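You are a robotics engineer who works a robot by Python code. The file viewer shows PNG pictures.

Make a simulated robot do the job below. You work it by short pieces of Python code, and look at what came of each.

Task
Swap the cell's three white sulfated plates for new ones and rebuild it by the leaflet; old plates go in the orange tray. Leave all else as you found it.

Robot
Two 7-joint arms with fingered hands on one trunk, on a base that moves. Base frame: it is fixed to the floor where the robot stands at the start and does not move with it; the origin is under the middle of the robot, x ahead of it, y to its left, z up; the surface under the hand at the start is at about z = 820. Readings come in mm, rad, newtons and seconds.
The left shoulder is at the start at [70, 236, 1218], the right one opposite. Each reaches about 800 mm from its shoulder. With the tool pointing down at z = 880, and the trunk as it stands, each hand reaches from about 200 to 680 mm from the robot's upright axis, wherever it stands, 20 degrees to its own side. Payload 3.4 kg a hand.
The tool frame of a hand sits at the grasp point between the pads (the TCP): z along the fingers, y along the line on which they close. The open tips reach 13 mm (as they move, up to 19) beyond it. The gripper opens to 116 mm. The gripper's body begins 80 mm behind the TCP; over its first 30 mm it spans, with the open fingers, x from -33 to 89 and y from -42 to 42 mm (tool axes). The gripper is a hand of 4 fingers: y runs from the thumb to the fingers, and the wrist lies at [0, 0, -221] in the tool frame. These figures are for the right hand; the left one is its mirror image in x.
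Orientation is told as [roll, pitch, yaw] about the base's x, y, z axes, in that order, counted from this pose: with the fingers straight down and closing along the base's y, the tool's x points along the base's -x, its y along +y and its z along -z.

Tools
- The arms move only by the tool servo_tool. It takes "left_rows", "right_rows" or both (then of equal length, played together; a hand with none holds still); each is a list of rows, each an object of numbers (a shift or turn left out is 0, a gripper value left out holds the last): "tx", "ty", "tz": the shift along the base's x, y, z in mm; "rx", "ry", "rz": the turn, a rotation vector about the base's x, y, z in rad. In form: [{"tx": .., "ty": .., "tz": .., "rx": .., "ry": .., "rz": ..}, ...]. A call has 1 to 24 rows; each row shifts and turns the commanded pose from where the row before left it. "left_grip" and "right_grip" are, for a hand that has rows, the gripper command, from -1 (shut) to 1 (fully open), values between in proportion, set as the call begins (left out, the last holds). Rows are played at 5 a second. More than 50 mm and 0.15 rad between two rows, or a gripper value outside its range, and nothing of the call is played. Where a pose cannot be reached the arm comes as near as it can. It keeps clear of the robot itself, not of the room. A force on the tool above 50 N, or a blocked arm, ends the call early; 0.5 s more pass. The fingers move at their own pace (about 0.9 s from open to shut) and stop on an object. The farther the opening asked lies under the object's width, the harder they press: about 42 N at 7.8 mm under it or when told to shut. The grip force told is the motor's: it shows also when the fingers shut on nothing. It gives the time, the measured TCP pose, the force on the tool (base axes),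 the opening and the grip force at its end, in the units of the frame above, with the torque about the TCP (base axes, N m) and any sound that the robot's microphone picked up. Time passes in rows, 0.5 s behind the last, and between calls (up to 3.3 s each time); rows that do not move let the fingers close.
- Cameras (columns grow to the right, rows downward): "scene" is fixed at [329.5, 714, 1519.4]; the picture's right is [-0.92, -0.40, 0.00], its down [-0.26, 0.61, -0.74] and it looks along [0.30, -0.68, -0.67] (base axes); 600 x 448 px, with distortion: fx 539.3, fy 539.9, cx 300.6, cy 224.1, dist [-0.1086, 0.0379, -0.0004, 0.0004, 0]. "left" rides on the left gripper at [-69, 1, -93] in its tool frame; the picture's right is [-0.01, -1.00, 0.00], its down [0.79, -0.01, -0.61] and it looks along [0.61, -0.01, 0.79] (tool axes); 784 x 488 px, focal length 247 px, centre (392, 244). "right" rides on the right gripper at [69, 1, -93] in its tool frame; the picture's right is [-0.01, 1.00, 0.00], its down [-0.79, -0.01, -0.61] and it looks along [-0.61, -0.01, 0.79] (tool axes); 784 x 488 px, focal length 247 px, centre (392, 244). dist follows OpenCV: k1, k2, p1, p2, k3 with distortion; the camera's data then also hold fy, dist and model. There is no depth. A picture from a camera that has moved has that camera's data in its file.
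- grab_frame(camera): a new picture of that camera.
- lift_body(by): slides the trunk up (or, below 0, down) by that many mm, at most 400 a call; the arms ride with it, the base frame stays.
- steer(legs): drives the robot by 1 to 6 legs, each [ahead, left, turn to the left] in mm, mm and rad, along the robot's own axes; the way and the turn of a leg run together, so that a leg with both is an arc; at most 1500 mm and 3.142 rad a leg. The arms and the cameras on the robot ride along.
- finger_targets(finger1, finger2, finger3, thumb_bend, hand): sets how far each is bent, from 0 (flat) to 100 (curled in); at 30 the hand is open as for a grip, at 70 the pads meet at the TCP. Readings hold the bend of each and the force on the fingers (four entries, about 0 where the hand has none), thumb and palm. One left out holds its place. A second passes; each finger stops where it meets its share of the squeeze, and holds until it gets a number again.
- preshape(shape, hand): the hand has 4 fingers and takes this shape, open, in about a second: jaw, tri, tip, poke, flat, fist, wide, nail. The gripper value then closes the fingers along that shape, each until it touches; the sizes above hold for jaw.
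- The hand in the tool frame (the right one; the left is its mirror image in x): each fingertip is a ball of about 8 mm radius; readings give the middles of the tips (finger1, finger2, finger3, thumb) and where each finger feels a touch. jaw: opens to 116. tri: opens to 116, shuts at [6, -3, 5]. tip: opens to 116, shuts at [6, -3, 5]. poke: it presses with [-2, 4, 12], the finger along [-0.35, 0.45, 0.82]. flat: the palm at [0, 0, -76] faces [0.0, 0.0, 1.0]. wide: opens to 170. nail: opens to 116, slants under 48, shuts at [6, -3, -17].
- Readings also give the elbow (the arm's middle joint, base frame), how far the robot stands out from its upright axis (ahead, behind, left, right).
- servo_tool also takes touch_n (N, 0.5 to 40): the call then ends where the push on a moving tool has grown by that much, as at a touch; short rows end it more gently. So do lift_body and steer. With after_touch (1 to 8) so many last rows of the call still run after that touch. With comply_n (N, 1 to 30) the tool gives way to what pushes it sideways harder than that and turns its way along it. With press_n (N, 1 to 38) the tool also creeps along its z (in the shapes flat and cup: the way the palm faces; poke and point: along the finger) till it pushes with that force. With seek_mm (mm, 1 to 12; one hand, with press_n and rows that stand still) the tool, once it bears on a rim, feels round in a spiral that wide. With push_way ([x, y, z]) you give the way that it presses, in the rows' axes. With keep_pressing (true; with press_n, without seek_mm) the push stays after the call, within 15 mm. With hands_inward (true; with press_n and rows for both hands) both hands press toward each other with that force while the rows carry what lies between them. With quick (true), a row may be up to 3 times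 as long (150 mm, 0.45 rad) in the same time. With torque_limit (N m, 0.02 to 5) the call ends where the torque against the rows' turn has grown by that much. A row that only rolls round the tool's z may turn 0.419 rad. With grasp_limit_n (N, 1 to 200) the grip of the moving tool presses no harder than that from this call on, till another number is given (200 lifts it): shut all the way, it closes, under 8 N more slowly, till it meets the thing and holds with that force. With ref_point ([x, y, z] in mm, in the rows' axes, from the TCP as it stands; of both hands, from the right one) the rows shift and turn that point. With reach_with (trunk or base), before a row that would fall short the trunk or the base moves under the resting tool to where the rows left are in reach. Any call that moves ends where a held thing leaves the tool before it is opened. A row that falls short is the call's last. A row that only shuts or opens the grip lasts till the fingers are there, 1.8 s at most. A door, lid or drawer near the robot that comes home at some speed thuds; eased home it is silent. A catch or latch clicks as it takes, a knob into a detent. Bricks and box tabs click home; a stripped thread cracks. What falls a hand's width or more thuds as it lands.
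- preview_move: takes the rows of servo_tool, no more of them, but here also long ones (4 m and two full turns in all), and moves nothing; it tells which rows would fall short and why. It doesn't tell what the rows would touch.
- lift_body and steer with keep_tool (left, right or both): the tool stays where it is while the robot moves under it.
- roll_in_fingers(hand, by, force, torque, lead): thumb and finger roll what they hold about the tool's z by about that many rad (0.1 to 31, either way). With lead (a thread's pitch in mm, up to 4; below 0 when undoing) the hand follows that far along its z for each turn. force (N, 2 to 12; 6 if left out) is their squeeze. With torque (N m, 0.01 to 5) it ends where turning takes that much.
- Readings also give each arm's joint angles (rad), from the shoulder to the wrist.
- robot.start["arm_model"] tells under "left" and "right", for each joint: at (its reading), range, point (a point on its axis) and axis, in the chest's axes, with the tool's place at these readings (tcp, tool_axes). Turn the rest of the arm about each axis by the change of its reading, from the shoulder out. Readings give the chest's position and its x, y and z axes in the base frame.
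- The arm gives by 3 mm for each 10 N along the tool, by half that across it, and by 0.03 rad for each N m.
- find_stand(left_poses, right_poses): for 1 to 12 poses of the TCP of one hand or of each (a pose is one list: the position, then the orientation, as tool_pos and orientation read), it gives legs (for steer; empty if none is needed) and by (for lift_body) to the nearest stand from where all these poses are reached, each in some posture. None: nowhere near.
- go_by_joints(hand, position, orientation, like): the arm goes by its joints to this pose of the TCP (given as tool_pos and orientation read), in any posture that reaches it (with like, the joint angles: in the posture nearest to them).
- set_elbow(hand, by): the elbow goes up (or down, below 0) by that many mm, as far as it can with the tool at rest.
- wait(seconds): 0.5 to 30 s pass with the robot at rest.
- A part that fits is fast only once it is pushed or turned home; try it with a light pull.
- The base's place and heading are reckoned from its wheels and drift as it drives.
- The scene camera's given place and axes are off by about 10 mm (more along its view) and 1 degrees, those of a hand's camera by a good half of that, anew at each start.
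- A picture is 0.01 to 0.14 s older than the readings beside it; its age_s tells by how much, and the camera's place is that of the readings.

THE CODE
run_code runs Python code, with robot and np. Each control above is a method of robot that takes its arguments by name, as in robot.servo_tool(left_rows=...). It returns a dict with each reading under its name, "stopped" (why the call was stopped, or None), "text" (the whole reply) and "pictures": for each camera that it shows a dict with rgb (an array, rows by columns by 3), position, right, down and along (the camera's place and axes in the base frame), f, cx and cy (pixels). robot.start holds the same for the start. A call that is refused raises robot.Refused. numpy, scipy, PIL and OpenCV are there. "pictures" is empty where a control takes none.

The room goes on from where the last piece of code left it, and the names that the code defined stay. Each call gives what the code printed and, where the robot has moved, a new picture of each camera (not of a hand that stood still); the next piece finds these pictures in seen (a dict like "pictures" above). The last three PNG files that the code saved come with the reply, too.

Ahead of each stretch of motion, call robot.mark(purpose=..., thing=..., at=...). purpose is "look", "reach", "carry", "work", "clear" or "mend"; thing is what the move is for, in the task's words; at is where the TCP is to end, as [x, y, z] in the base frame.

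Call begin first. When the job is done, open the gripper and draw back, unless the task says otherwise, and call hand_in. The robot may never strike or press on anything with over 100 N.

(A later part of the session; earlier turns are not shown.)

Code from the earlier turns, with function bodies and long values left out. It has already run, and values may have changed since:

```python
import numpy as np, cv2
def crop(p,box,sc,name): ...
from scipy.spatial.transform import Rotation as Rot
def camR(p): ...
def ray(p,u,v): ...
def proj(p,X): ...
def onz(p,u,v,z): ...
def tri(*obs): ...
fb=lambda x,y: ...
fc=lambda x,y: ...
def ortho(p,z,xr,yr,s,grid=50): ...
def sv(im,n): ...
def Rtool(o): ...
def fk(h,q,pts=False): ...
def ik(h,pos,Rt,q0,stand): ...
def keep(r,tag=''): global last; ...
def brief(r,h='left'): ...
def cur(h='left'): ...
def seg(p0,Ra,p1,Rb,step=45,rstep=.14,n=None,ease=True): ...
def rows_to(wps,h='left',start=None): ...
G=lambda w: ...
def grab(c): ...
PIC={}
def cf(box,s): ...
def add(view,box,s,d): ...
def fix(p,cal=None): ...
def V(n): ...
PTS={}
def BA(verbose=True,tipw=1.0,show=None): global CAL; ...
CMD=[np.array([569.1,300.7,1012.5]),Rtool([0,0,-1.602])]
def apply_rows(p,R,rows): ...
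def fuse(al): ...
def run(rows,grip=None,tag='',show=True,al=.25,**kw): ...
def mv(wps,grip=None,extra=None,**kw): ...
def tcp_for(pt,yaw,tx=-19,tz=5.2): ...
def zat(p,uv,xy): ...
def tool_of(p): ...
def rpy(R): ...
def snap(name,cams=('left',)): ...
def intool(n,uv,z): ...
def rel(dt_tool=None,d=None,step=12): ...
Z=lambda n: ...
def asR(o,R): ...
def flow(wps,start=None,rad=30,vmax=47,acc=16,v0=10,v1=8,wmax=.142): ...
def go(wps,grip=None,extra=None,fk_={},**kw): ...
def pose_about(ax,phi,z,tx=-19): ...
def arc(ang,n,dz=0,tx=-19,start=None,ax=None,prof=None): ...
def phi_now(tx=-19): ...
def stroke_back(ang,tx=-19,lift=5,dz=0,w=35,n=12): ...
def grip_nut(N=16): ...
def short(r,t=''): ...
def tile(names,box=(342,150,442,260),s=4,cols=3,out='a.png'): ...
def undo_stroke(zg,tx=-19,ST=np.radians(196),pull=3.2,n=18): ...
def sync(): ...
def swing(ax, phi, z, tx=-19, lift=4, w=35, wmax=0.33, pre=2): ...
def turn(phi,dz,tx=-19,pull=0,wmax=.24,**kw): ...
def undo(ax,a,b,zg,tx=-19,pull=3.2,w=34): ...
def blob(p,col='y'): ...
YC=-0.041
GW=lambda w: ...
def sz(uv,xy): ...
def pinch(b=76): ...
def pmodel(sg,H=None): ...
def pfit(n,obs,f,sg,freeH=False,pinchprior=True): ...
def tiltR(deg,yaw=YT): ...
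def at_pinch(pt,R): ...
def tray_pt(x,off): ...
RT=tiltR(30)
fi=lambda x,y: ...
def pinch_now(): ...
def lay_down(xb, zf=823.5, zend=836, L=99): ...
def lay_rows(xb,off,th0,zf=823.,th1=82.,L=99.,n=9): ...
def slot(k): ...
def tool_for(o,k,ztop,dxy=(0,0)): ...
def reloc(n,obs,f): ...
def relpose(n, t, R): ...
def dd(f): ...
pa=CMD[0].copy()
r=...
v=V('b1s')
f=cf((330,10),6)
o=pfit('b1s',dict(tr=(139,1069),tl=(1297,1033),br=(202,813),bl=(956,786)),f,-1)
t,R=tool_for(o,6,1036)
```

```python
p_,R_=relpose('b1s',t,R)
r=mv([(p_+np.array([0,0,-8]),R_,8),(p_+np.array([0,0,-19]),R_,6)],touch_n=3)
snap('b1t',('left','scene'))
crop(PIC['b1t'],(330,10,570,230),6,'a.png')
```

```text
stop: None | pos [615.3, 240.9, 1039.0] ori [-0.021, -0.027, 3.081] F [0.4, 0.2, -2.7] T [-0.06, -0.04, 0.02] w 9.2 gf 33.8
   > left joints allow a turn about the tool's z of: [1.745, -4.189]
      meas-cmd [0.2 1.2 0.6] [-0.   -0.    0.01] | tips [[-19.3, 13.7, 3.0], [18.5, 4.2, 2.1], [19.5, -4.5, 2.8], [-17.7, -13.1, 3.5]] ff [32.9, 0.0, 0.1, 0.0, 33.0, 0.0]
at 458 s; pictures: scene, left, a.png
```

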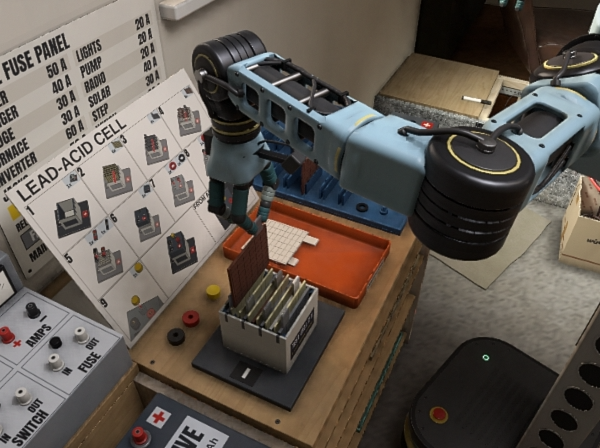

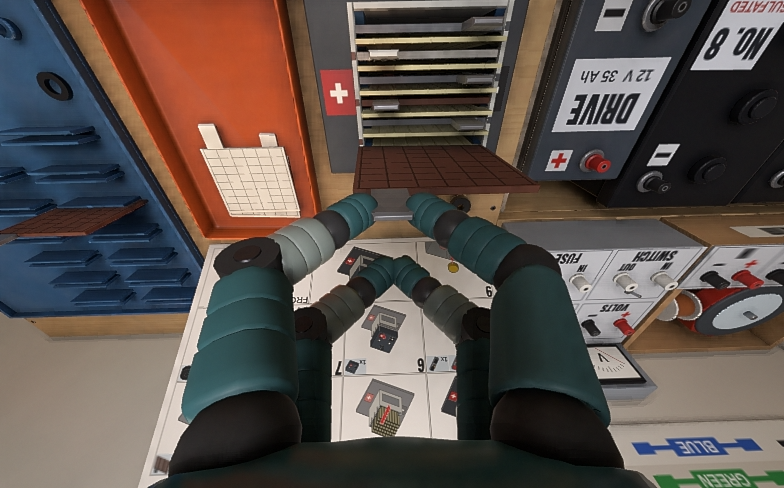

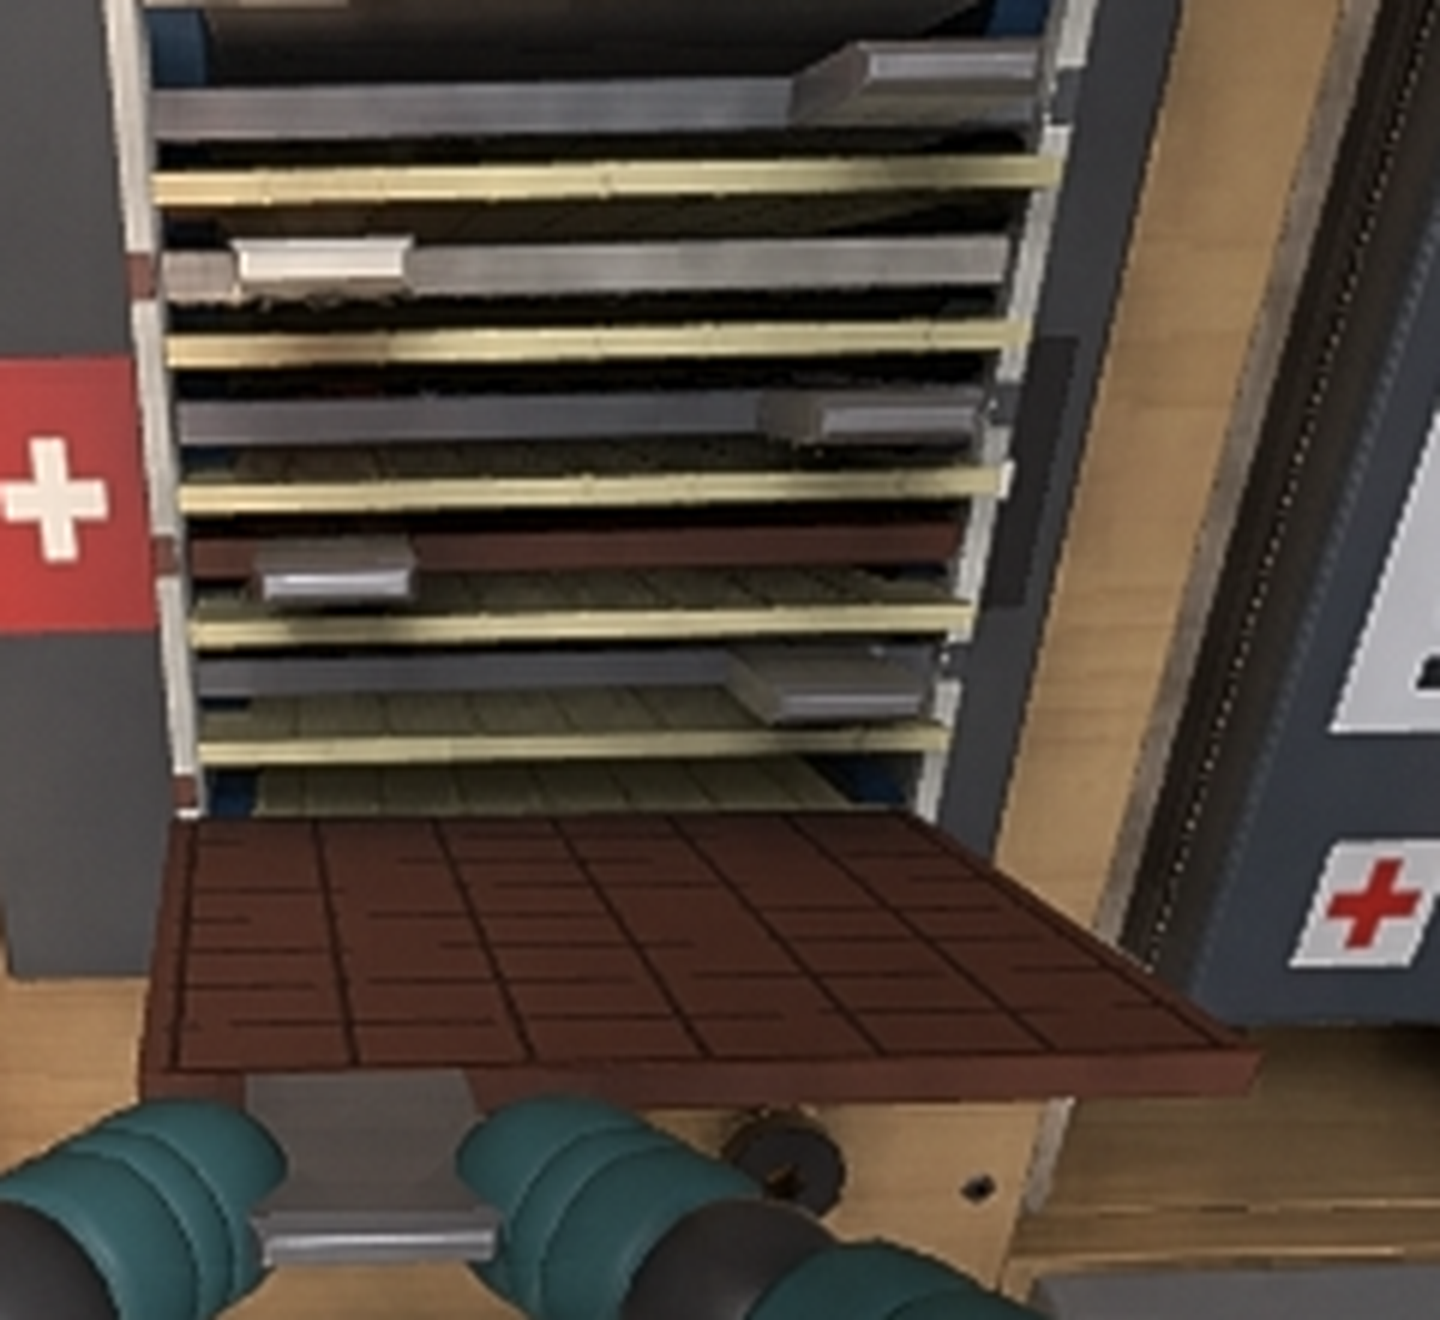

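```python
v=V('b1t')
for k in ['s1r','s1l','s4r','s4l']:
    uv=np.array(proj(v,np.array(PTS[k]))).ravel()
    print(k,((uv[:2]+0.5-np.array([330,10]))*6).round(0))
o=pfit('b1t',dict(tr=(140,1075),tl=(1262,1052),br=(175,820),bl=(905,810)),f,-1)
t,R=tool_for(o,6,1017)
print(t-PIC['b1t']['tp'],np.degrees(Rot.from_matrix(R@PIC['b1t']['tR'].T).as_rotvec()))
```

```text
s1r [149. 168.]
s1l [1068.  148.]
s4r [184. 622.]
s4l [976. 604.]
 top mid [ 599.9  271.6 1015. ] rot deg (roll about x, pitch about y, yaw) [-3.14 -0.59 -1.6 ] H 82.0 res 1.2
 bottom mid [600.5 267.1 933.1] pinch in plate [  0.  -29.7  18.3]
[-2.29 -1.58  0.24] [3.16 0.46 1.6 ]
at 458 s; pictures: none, as the robot has not moved
```

```python
snap('b1t',('left',))
print(PIC['b1t']['tp'],rpy(PIC['b1t']['tR']),CMD[0],rpy(CMD[1]))
v=V('b1t')
for k in ['s1r','s1l','s4r','s4l']:
    uv=np.array(proj(v,np.array(PTS[k]))).ravel()
    print(k,((uv[:2]+0.5-np.array([330,10]))*6).round(0))
crop(PIC['b1t'],(330,10,570,230),6,'a.png')
```

```text
[ 616.79  241.8  1038.29] [-0.02 -0.03  3.08] [ 615.11  240.04 1038.57] [-0.02 -0.03  3.08]
s1r [149. 168.]
s1l [1068.  148.]
s4r [184. 622.]
s4l [976. 604.]
at 458 s; pictures: a.png
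```

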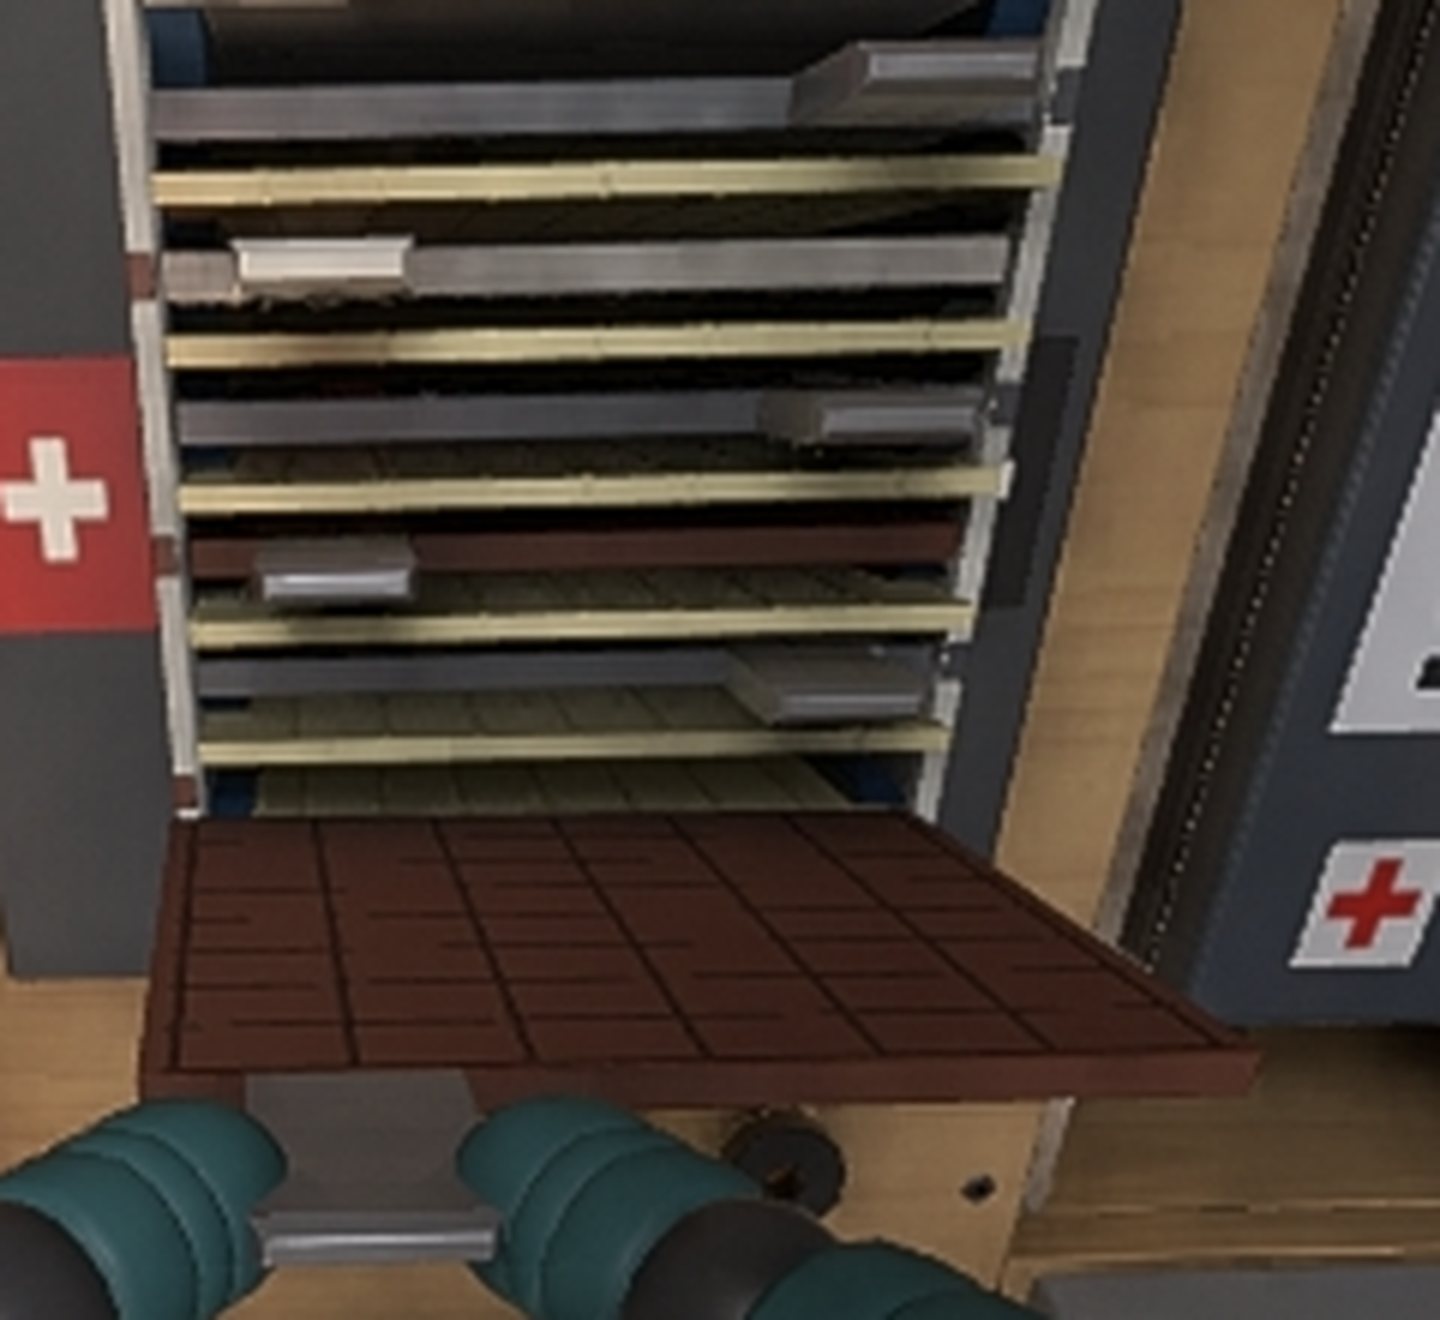

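```python
n=reloc('b1t',dict(s1r=(153,188),s1l=(1062,171),s2r=(166,352),s2l=(1030,334),s3r=(179,499),s3l=(1000,480),s4r=(190,634),s4l=(972,619),lug1=(955,62),lug3=(900,419)),f)
print(n,PIC[n]['tp'],rpy(PIC[n]['tR']))
o=pfit(n,dict(tr=(140,1075),tl=(1262,1052),br=(175,820),bl=(905,810)),f,-1)
t,R=tool_for(o,6,1017)
print(t-PIC[n]['tp'],np.degrees(Rot.from_matrix(R@PIC[n]['tR'].T).as_rotvec()))
```

```text
reloc [-1.3  -0.21  0.42] [0.03 0.16 0.04] res 0.9
b1tr [ 615.49  241.59 1038.71] [-0.02 -0.03  3.08]
 top mid [ 598.5  271.4 1015.4] rot deg (roll about x, pitch about y, yaw) [-3.12 -0.43 -1.55] H 82.0 res 1.2
 bottom mid [598.9 266.9 933.6] pinch in plate [  0.  -29.7  18.3]
[-0.99 -1.37 -0.18] [3.13 0.3  1.55]
at 458 s; pictures: none, as the robot has not moved
```

```python
p_,R_=relpose(n,t,R)
r=mv([(p_,R_,1.5)],touch_n=3)
snap('b1v',('left',))
crop(PIC['b1v'],(330,10,570,230),6,'a.png')
```

```text
stop: None | pos [613.9, 238.4, 1038.5] ori [-0.074, -0.033, 3.104] F [0.4, 0.6, -2.5] T [-0.04, -0.02, 0.0] w 9.2 gf 34.1
   > left joints allow a turn about the tool's z of: [1.745, -4.014]
      meas-cmd [-0.2 -0.3  0.1] [-0. -0. -0.] | tips [[-19.3, 13.7, 3.0], [18.5, 4.2, 2.1], [19.5, -4.5, 2.8], [-17.7, -13.1, 3.5]] ff [33.0, 0.1, 0.0, 0.0, 32.9, 0.0]
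at 459 s; pictures: scene, left, a.png
```

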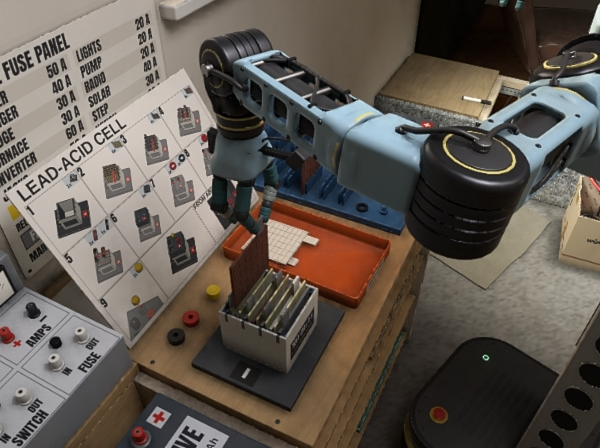

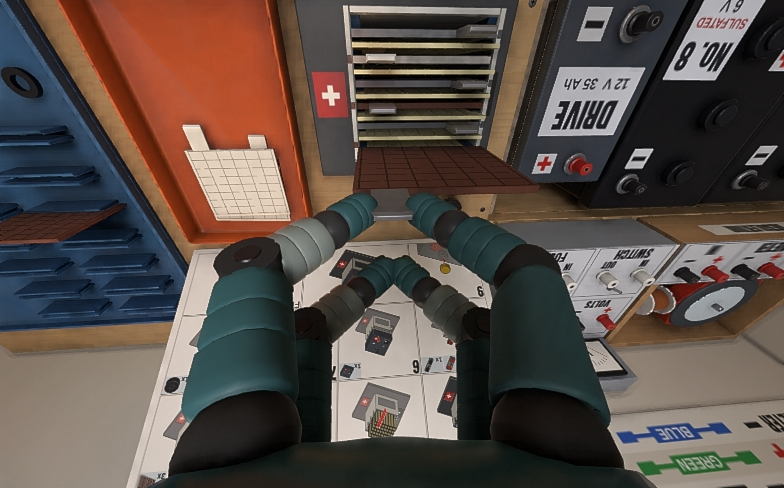

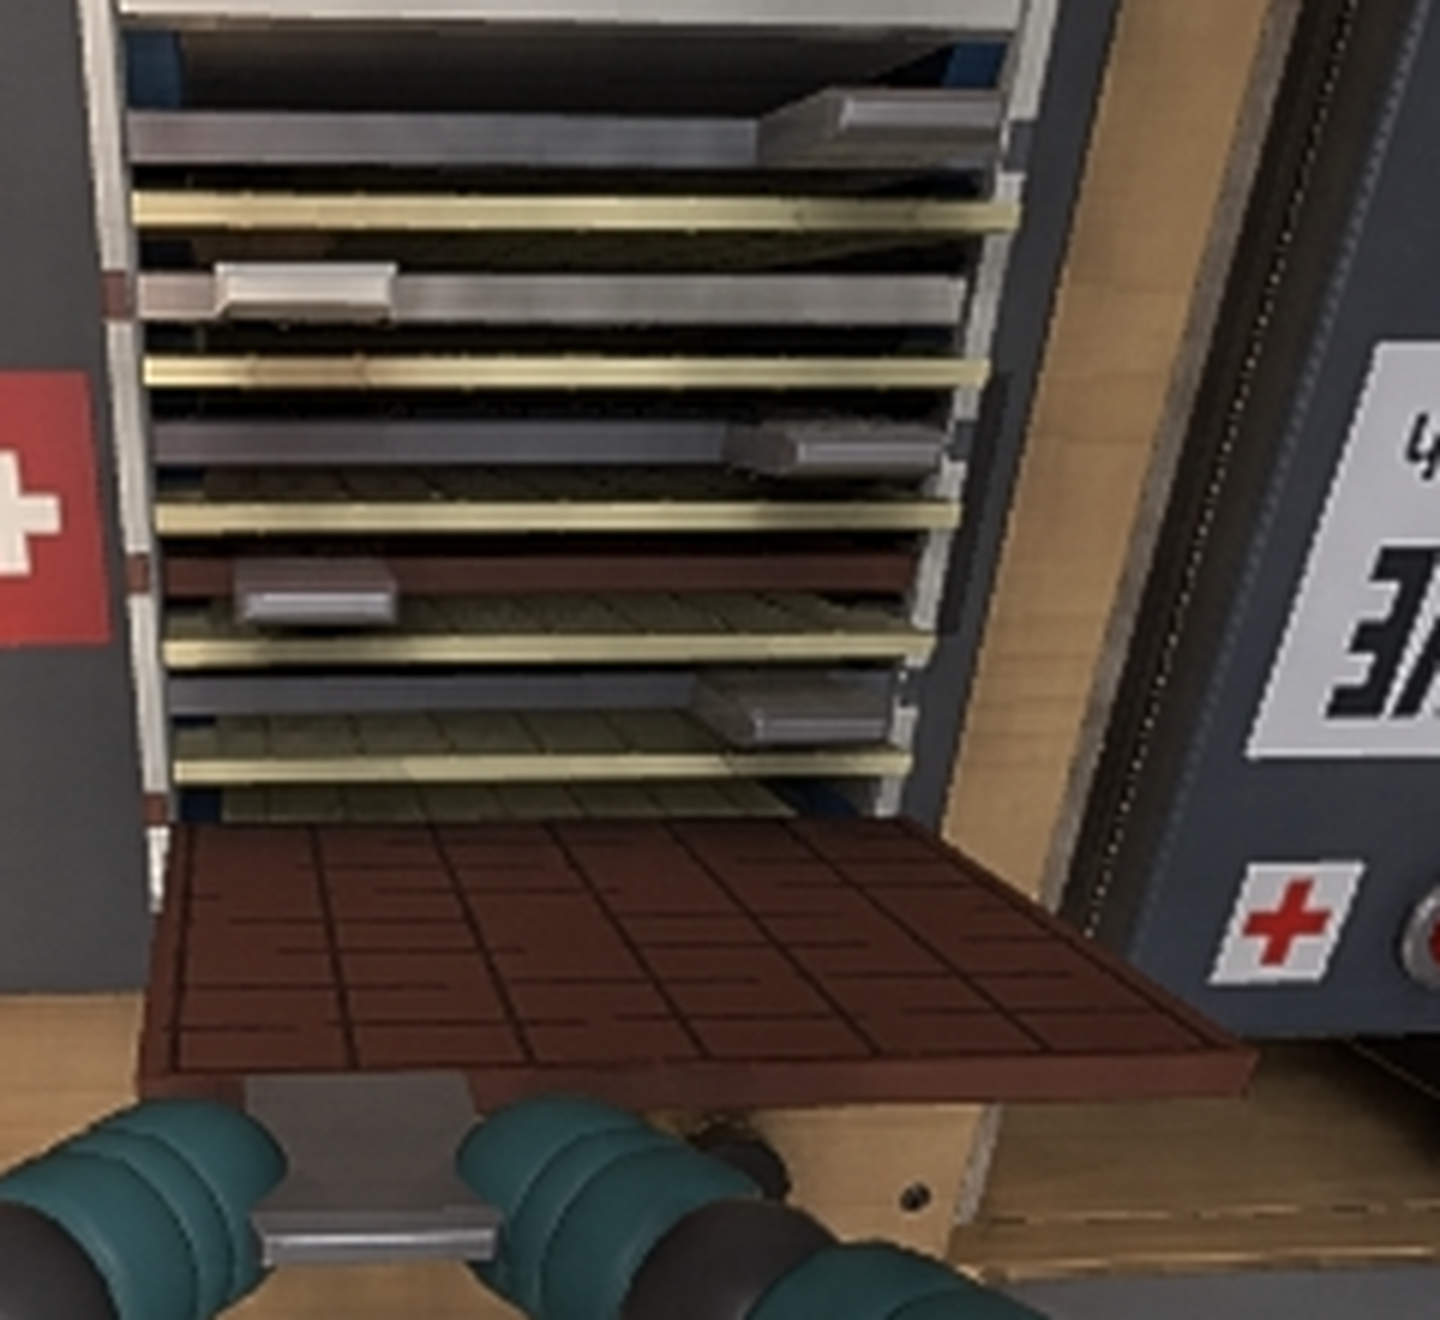

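```python
pa=CMD[0].copy()+[0.3,0.5,0]
r=mv([(pa+np.array([0,0,-30]),None,5),(np.r_[pa[:2],948],None,8),(np.r_[pa[:2],938],None,2)],touch_n=4)
snap('b1w',('left','scene'))
crop(PIC['b1w'],(320,0,640,280),5,'a.png')
```

```text
stop: stopped in row 20 (left hand): the force on the tool changed by as much as was asked; the commanded pose now lies on the row's line, as far along as the tool got | pos [614.6, 239.6, 941.6] ori [-0.075, -0.034, 3.102] F [0.9, -0.2, -0.6] T [-0.06, 0.0, -0.05] w 9.3 gf 34.1
   > left joints allow a turn about the tool's z of: [1.745, -4.014]
   > stopped in row 20 (left hand): the force on the tool changed by as much as was asked; the commanded pose now lies on the row's line, as far along as the tool got
      meas-cmd [0.2 0.5 3.6] [-0. -0. -0.] | tips [[-19.3, 13.7, 3.0], [18.5, 4.2, 2.1], [19.5, -4.5, 2.8], [-18.9, -13.7, 4.6]] ff [33.9, 0.0, 0.0, 0.0, 33.5, 0.0]
at 464 s; pictures: scene, left, a.png
```

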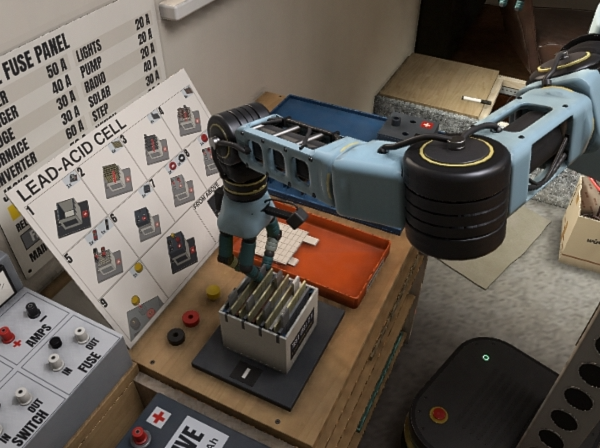

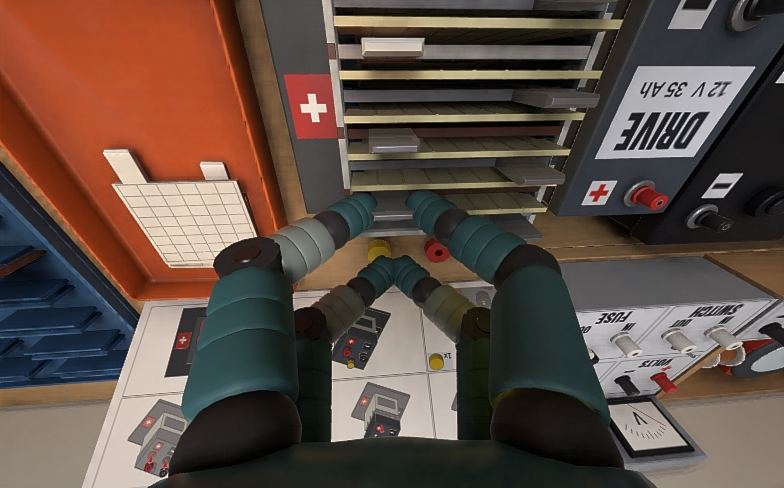

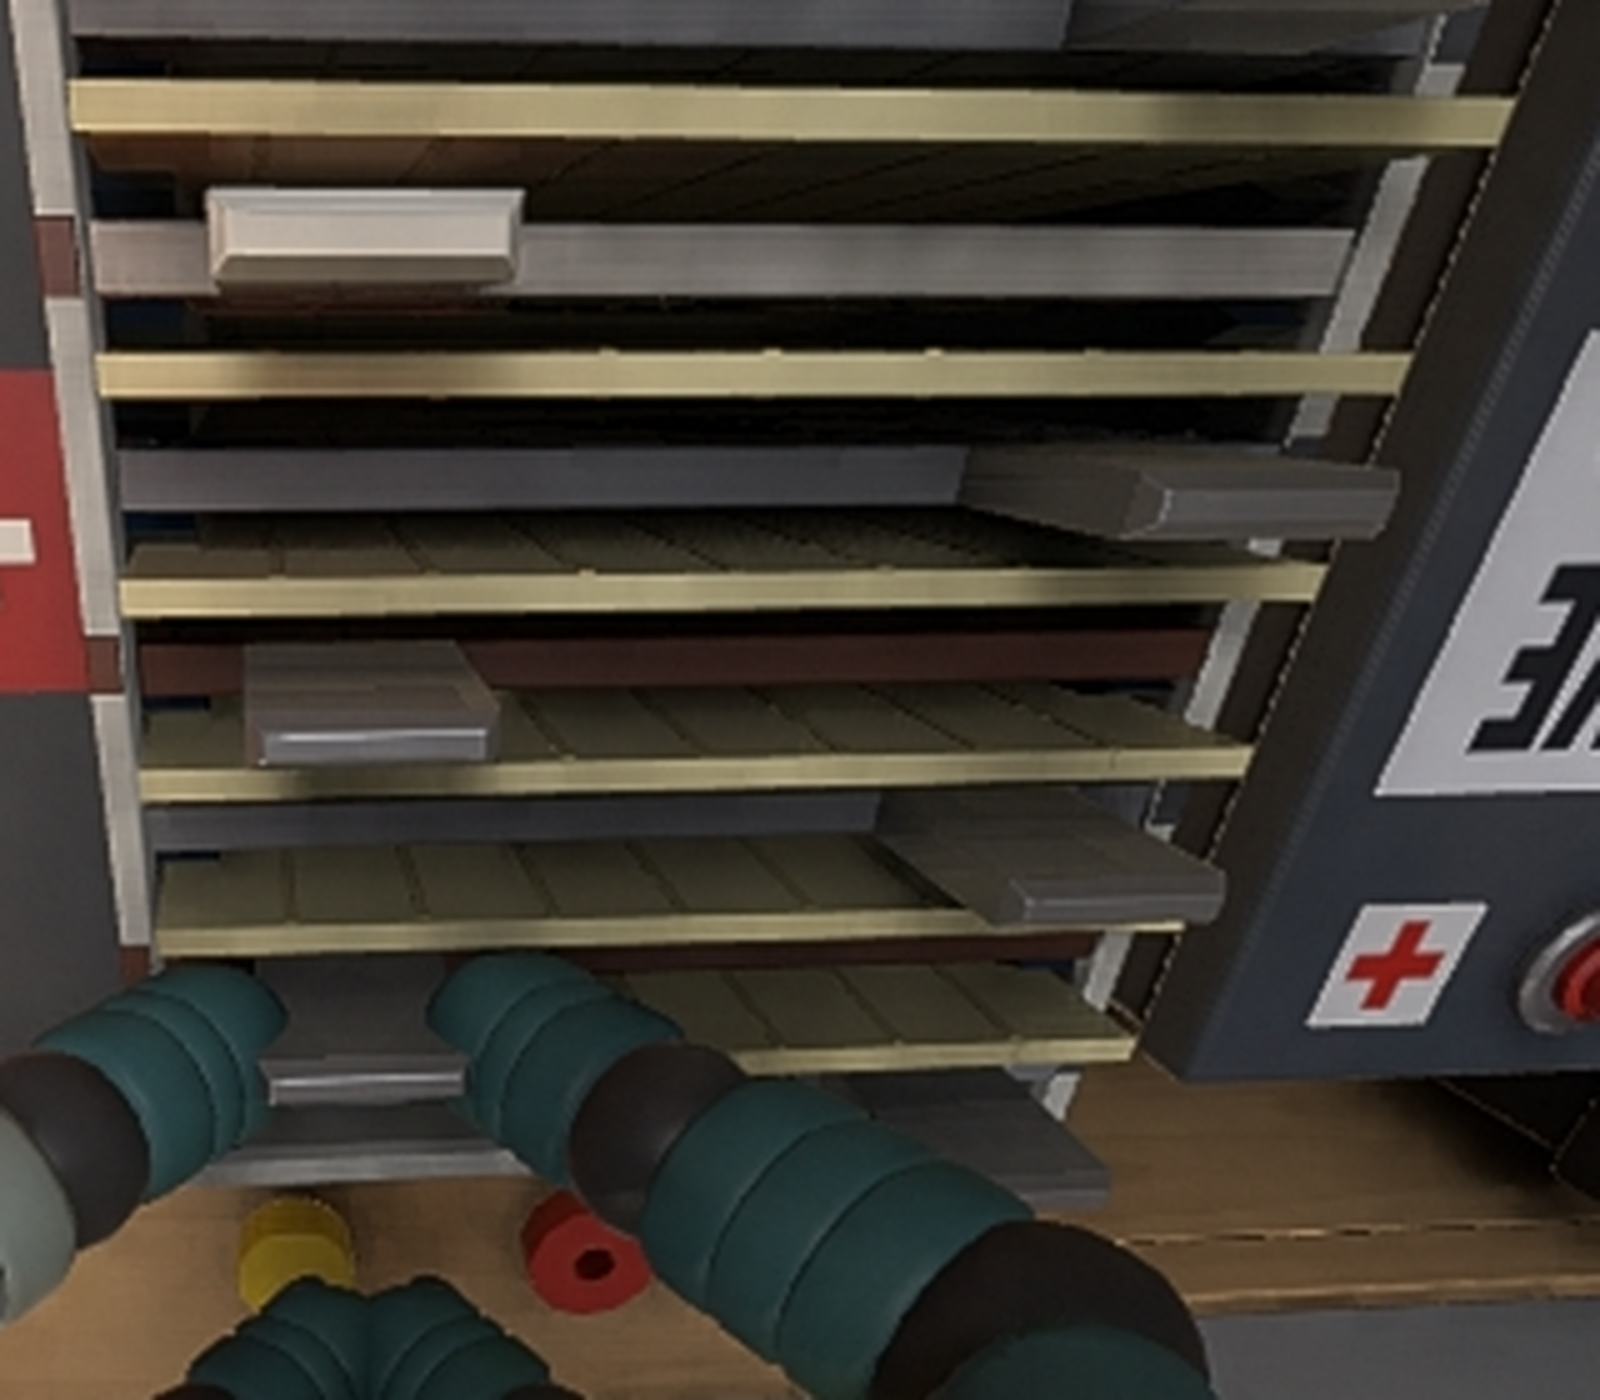

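```python
robot.mark(purpose='clear',thing='new brown plate',at=[614,240,964])
r=run(Z(2),GW(30))
R6=tiltR(6,YC)
g2=at_pinch(np.array([538.4,242.4,938.3]),R6); print(g2)
robot.mark(purpose='reach',thing='white sulfated plate (2nd slot)',at=list(map(float,g2)))
pa=CMD[0].copy()
r=go([(np.r_[pa[:2],966],None),(np.r_[g2[:2],967],R6),(np.r_[g2[:2],961],R6)],fk_=dict(rad=8,vmax=25,acc=8,v0=6,v1=4))
snap('w2',('left','scene'))
crop(PIC['w2'],(320,90,600,330),5,'a.png')
crop(PIC['w2_scene'],(200,200,340,380),6,'b.png')
```

```text
stop: None | pos [613.8, 237.5, 941.8] ori [-0.075, -0.035, 3.104] F [-0.3, -0.7, -1.2] T [0.01, -0.01, -0.03] w 29.6 gf 0.1
   > left joints allow a turn about the tool's z of: [1.745, -4.014]
      meas-cmd [-0.8 -2.1  0.2] [0. 0. 0.] | tips [[-18.1, 23.1, 4.2], [19.0, 23.3, 5.4], [18.8, -21.2, 4.8], [-17.5, -23.3, 4.3]] ff [0.0, 0.1, 0.0, 0.2, 0.0, 0.0]
[556.86 241.64 944.26]
stop: None | pos [555.6, 241.9, 963.1] ori [-0.004, 0.104, 3.106] F [0.3, 0.0, -0.3] T [0.02, -0.01, -0.02] w 29.3 gf 0.0
   > left joints allow a turn about the tool's z of: [1.745, -4.014]
      meas-cmd [-1.3  0.3  2.1] [0.   0.   0.01] | tips [[-18.1, 23.1, 4.2], [19.0, 23.3, 5.4], [19.3, -22.7, 4.1], [-17.5, -23.3, 4.3]] ff [0.0, 0.1, 0.0, 0.0, 0.0, 0.0]
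at 468 s; pictures: scene, left, a.png, b.png
```

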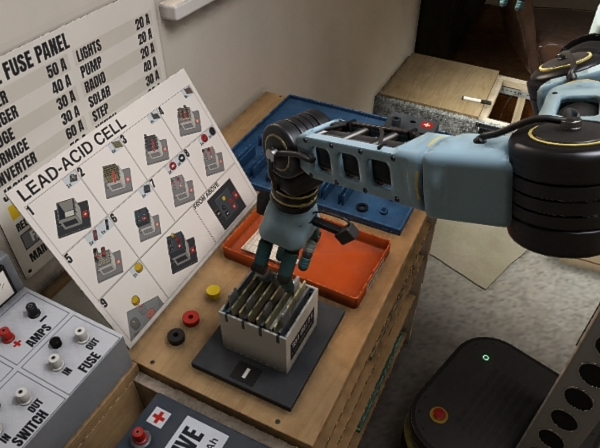

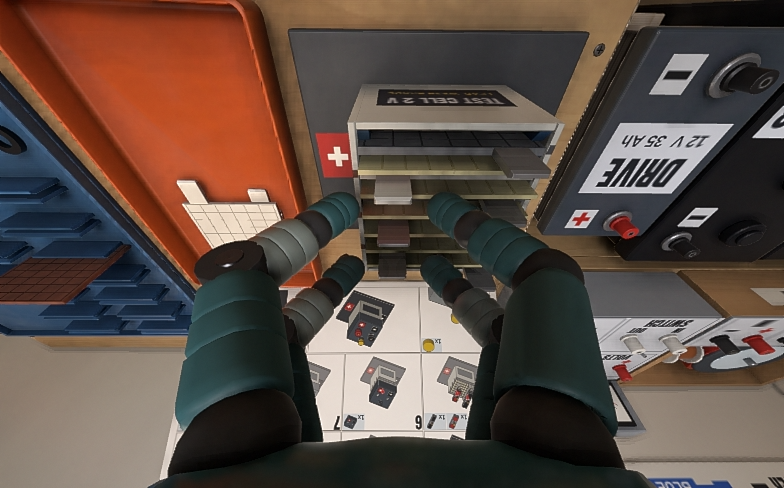

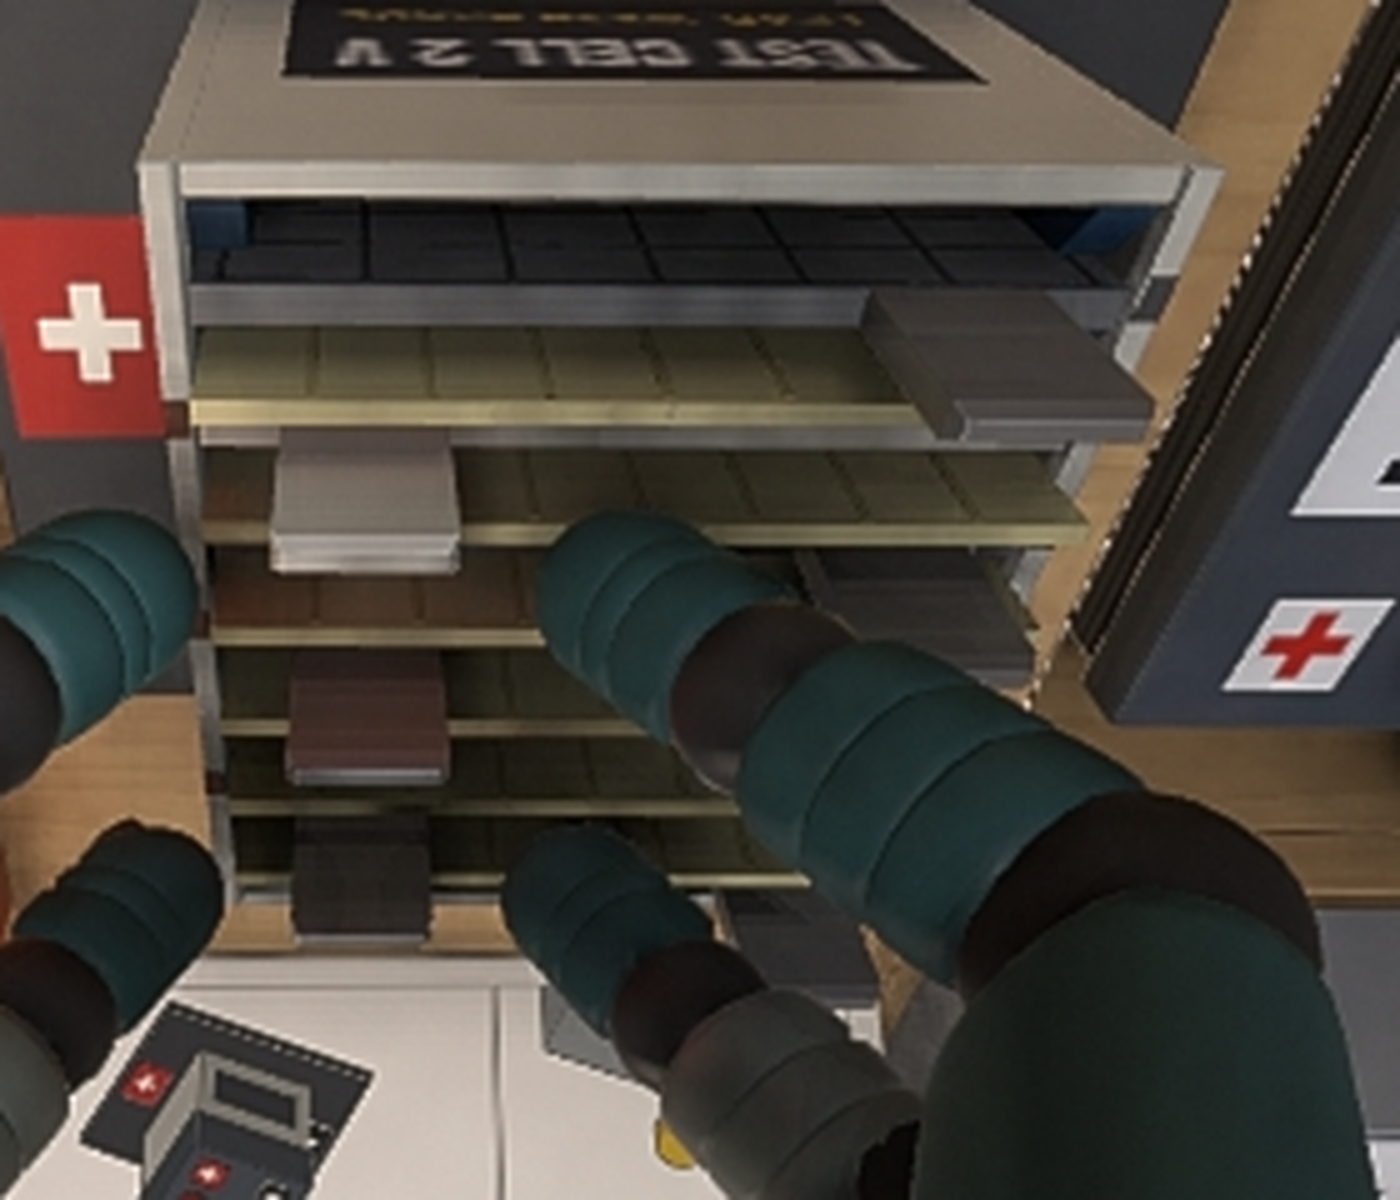

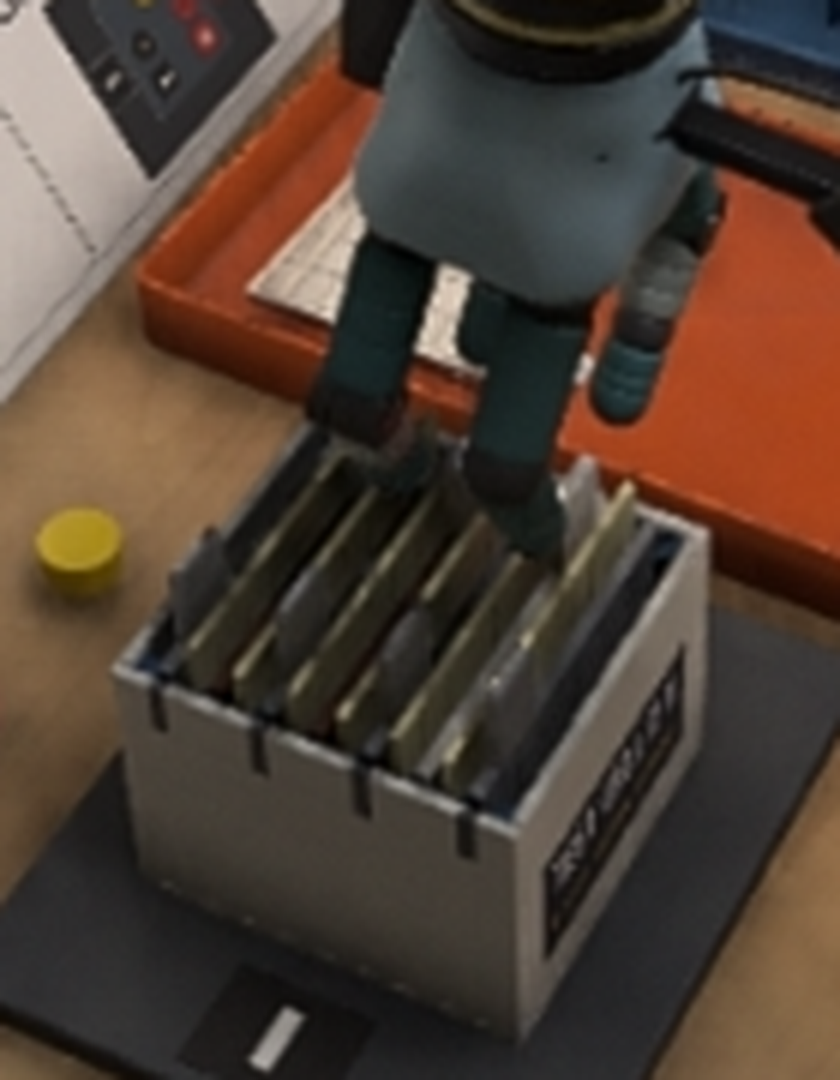

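```python
f=cf((320,90),5)
n=reloc('w2',dict(case_fr=(139,161),case_fl=(1224,167),s1r=(190,412),s2r=(200,533),s2l=(1085,535),lug1=(1055,430)),f)
print(PIC['w2']['tp'],PIC[n]['tp'],cur()[0],CMD[0])
for nn in ('w2',n):
  for uv in ((366,564),(368,777),(362,938)): print(intool(nn,f(*uv),945.5))
```

```text
reloc [ 0.26 -0.11 -0.33] [0.05 0.   0.01] res 1.3
[554.79 242.25 961.68] [555.06 242.14 961.35] [555.6 241.9 963.1] [556.55 241.71 961.52]
(array([539.66, 242.66, 945.5 ]), array([-16.71,   0.18,  14.56]))
(array([567.97, 242.03, 945.5 ]), array([11.47, -0.18, 17.44]))
(array([596.38, 240.43, 945.5 ]), array([39.77,  0.41, 20.32]))
(array([539.7 , 242.57, 945.5 ]), array([-16.89,   0.18,  14.21]))
(array([567.92, 241.94, 945.5 ]), array([11.19, -0.18, 17.07]))
(array([596.22, 240.35, 945.5 ]), array([39.39,  0.41, 19.94]))
at 468 s; pictures: none, as the robot has not moved
```

```python
tg=at_pinch(np.array([540.0,242.6,938.2]),R6)
r=mv([(tg+[0,0,9],R6,9),(tg,R6,5)],touch_n=6)
r=run(Z(7),-1,grasp_limit_n=32)
snap('w2g',('left',))
crop(PIC['w2g'],(300,120,500,300),6,'a.png')
```

```text
stop: None | pos [558.9, 241.5, 944.6] ori [-0.004, 0.104, 3.106] F [0.0, -1.0, 0.6] T [-0.02, -0.02, 0.0] w 29.3 gf 0.1
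   > left joints allow a turn about the tool's z of: [1.745, -4.014]
      meas-cmd [ 0.4 -0.3  0.4] [0.   0.   0.01] | tips [[-18.1, 23.1, 4.2], [19.0, 23.3, 5.4], [19.3, -22.7, 4.1], [-17.5, -23.3, 4.3]] ff [0.0, 0.1, 0.1, 0.0, 0.0, 0.1]
stop: None | pos [559.2, 241.6, 944.1] ori [-0.002, 0.104, 3.106] F [1.3, -0.3, 0.5] T [-0.02, -0.03, 0.03] w 11.1 gf 22.8
   > left joints allow a turn about the tool's z of: [1.745, -4.014]
      meas-cmd [ 0.6 -0.2 -0.2] [0. 0. 0.] | tips [[-18.9, 14.4, 3.7], [19.2, 4.6, 3.3], [19.3, -4.9, 2.8], [-17.7, -12.9, 2.9]] ff [20.5, 0.0, 0.1, 0.0, 20.8, 0.1]
at 471 s; pictures: scene, left, a.png
```

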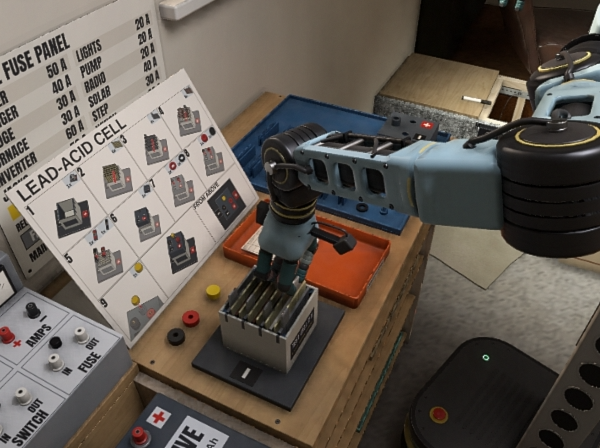

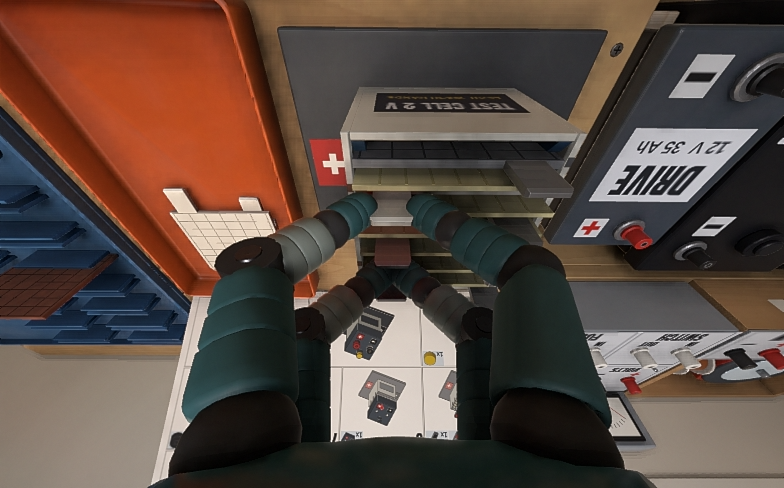

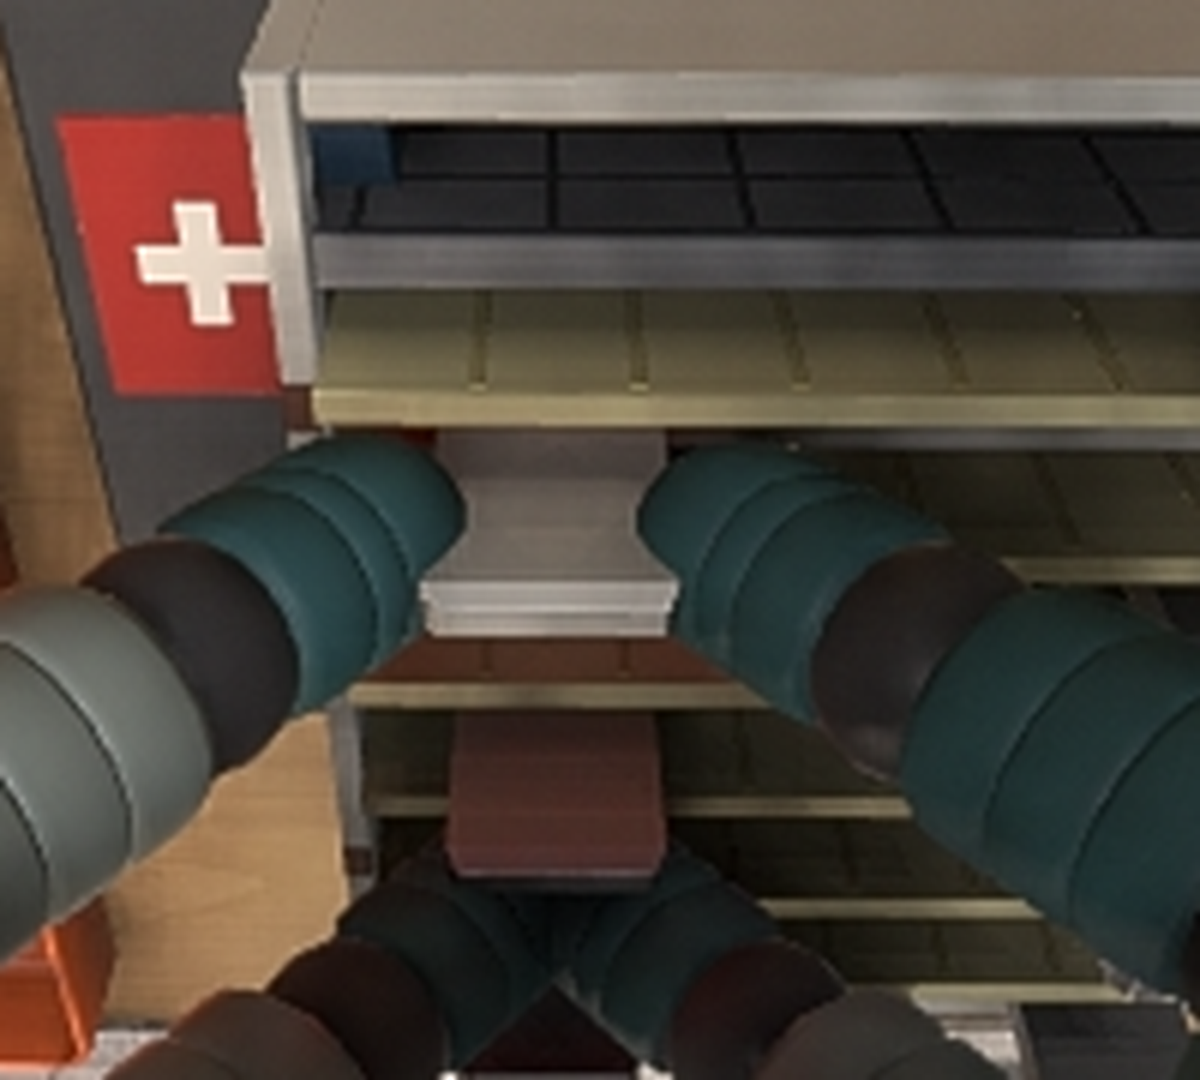

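```python
xb=688; of=-29
lr=lay_rows(xb,of,16,zf=831.7)
robot.mark(purpose='carry',thing='white sulfated plate (to the orange tray)',at=list(map(float,lr[-1][0])))
pa=CMD[0].copy(); pa[:2]=[558.9,241.7]
r=mv([(np.r_[pa[:2],954],None,5),(np.r_[pa[:2],1042],None,11)],touch_n=9)
if not r['stopped'] and r['left_finger forces'][0]>18 and r['left_wrist_force'][2]<-1:
    pk=np.r_[tray_pt(xb-99*np.sin(np.radians(16)),of),943]
    tg=at_pinch(pk,RT); print(pk,tg)
    r=go([(np.r_[pa[:2],1076],None),(np.array([565,215,1076.]),None),(np.array([650,85,1066.]),tiltR(16,-0.055)),(tg+[0,0,55],RT),(tg,RT)],fk_=dict(rad=22,vmax=32,acc=8,v0=8,v1=5))
snap('w2t',('left','scene'))
crop(PIC['w2t'],(200,20,600,300),4,'a.png')
crop(PIC['w2t_scene'],(210,150,410,380),5,'b.png')
```

```text
stop: None | pos [558.6, 241.7, 1042.6] ori [-0.002, 0.104, 3.106] F [0.0, -0.4, -2.6] T [-0.07, -0.03, 0.01] w 10.3 gf 32.5
   > left joints allow a turn about the tool's z of: [1.745, -4.189]
      meas-cmd [-0.3  0.   0.6] [0. 0. 0.] | tips [[-18.9, 14.4, 3.7], [19.2, 4.6, 3.3], [19.8, -4.5, 3.1], [-17.7, -12.9, 2.9]] ff [28.8, 0.0, 0.0, 0.0, 29.0, 0.0]
[660.71  36.89 943.  ] [675.13  35.93 955.96]
stop: None | pos [674.6, 36.0, 956.0] ori [0.003, 0.522, 3.078] F [0.2, -0.8, -2.1] T [-0.04, 0.01, -0.01] w 10.4 gf 31.4
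   > left joints allow a turn about the tool's z of: [2.443, -3.491]
      meas-cmd [-0.5  0.1  0. ] [-0.  0.  0.] | tips [[-18.9, 14.4, 3.7], [19.2, 4.6, 3.3], [19.8, -4.5, 3.1], [-17.7, -12.9, 2.9]] ff [28.7, 0.1, 0.0, 0.0, 28.8, 0.0]
at 479 s; pictures: scene, left, a.png, b.png
```

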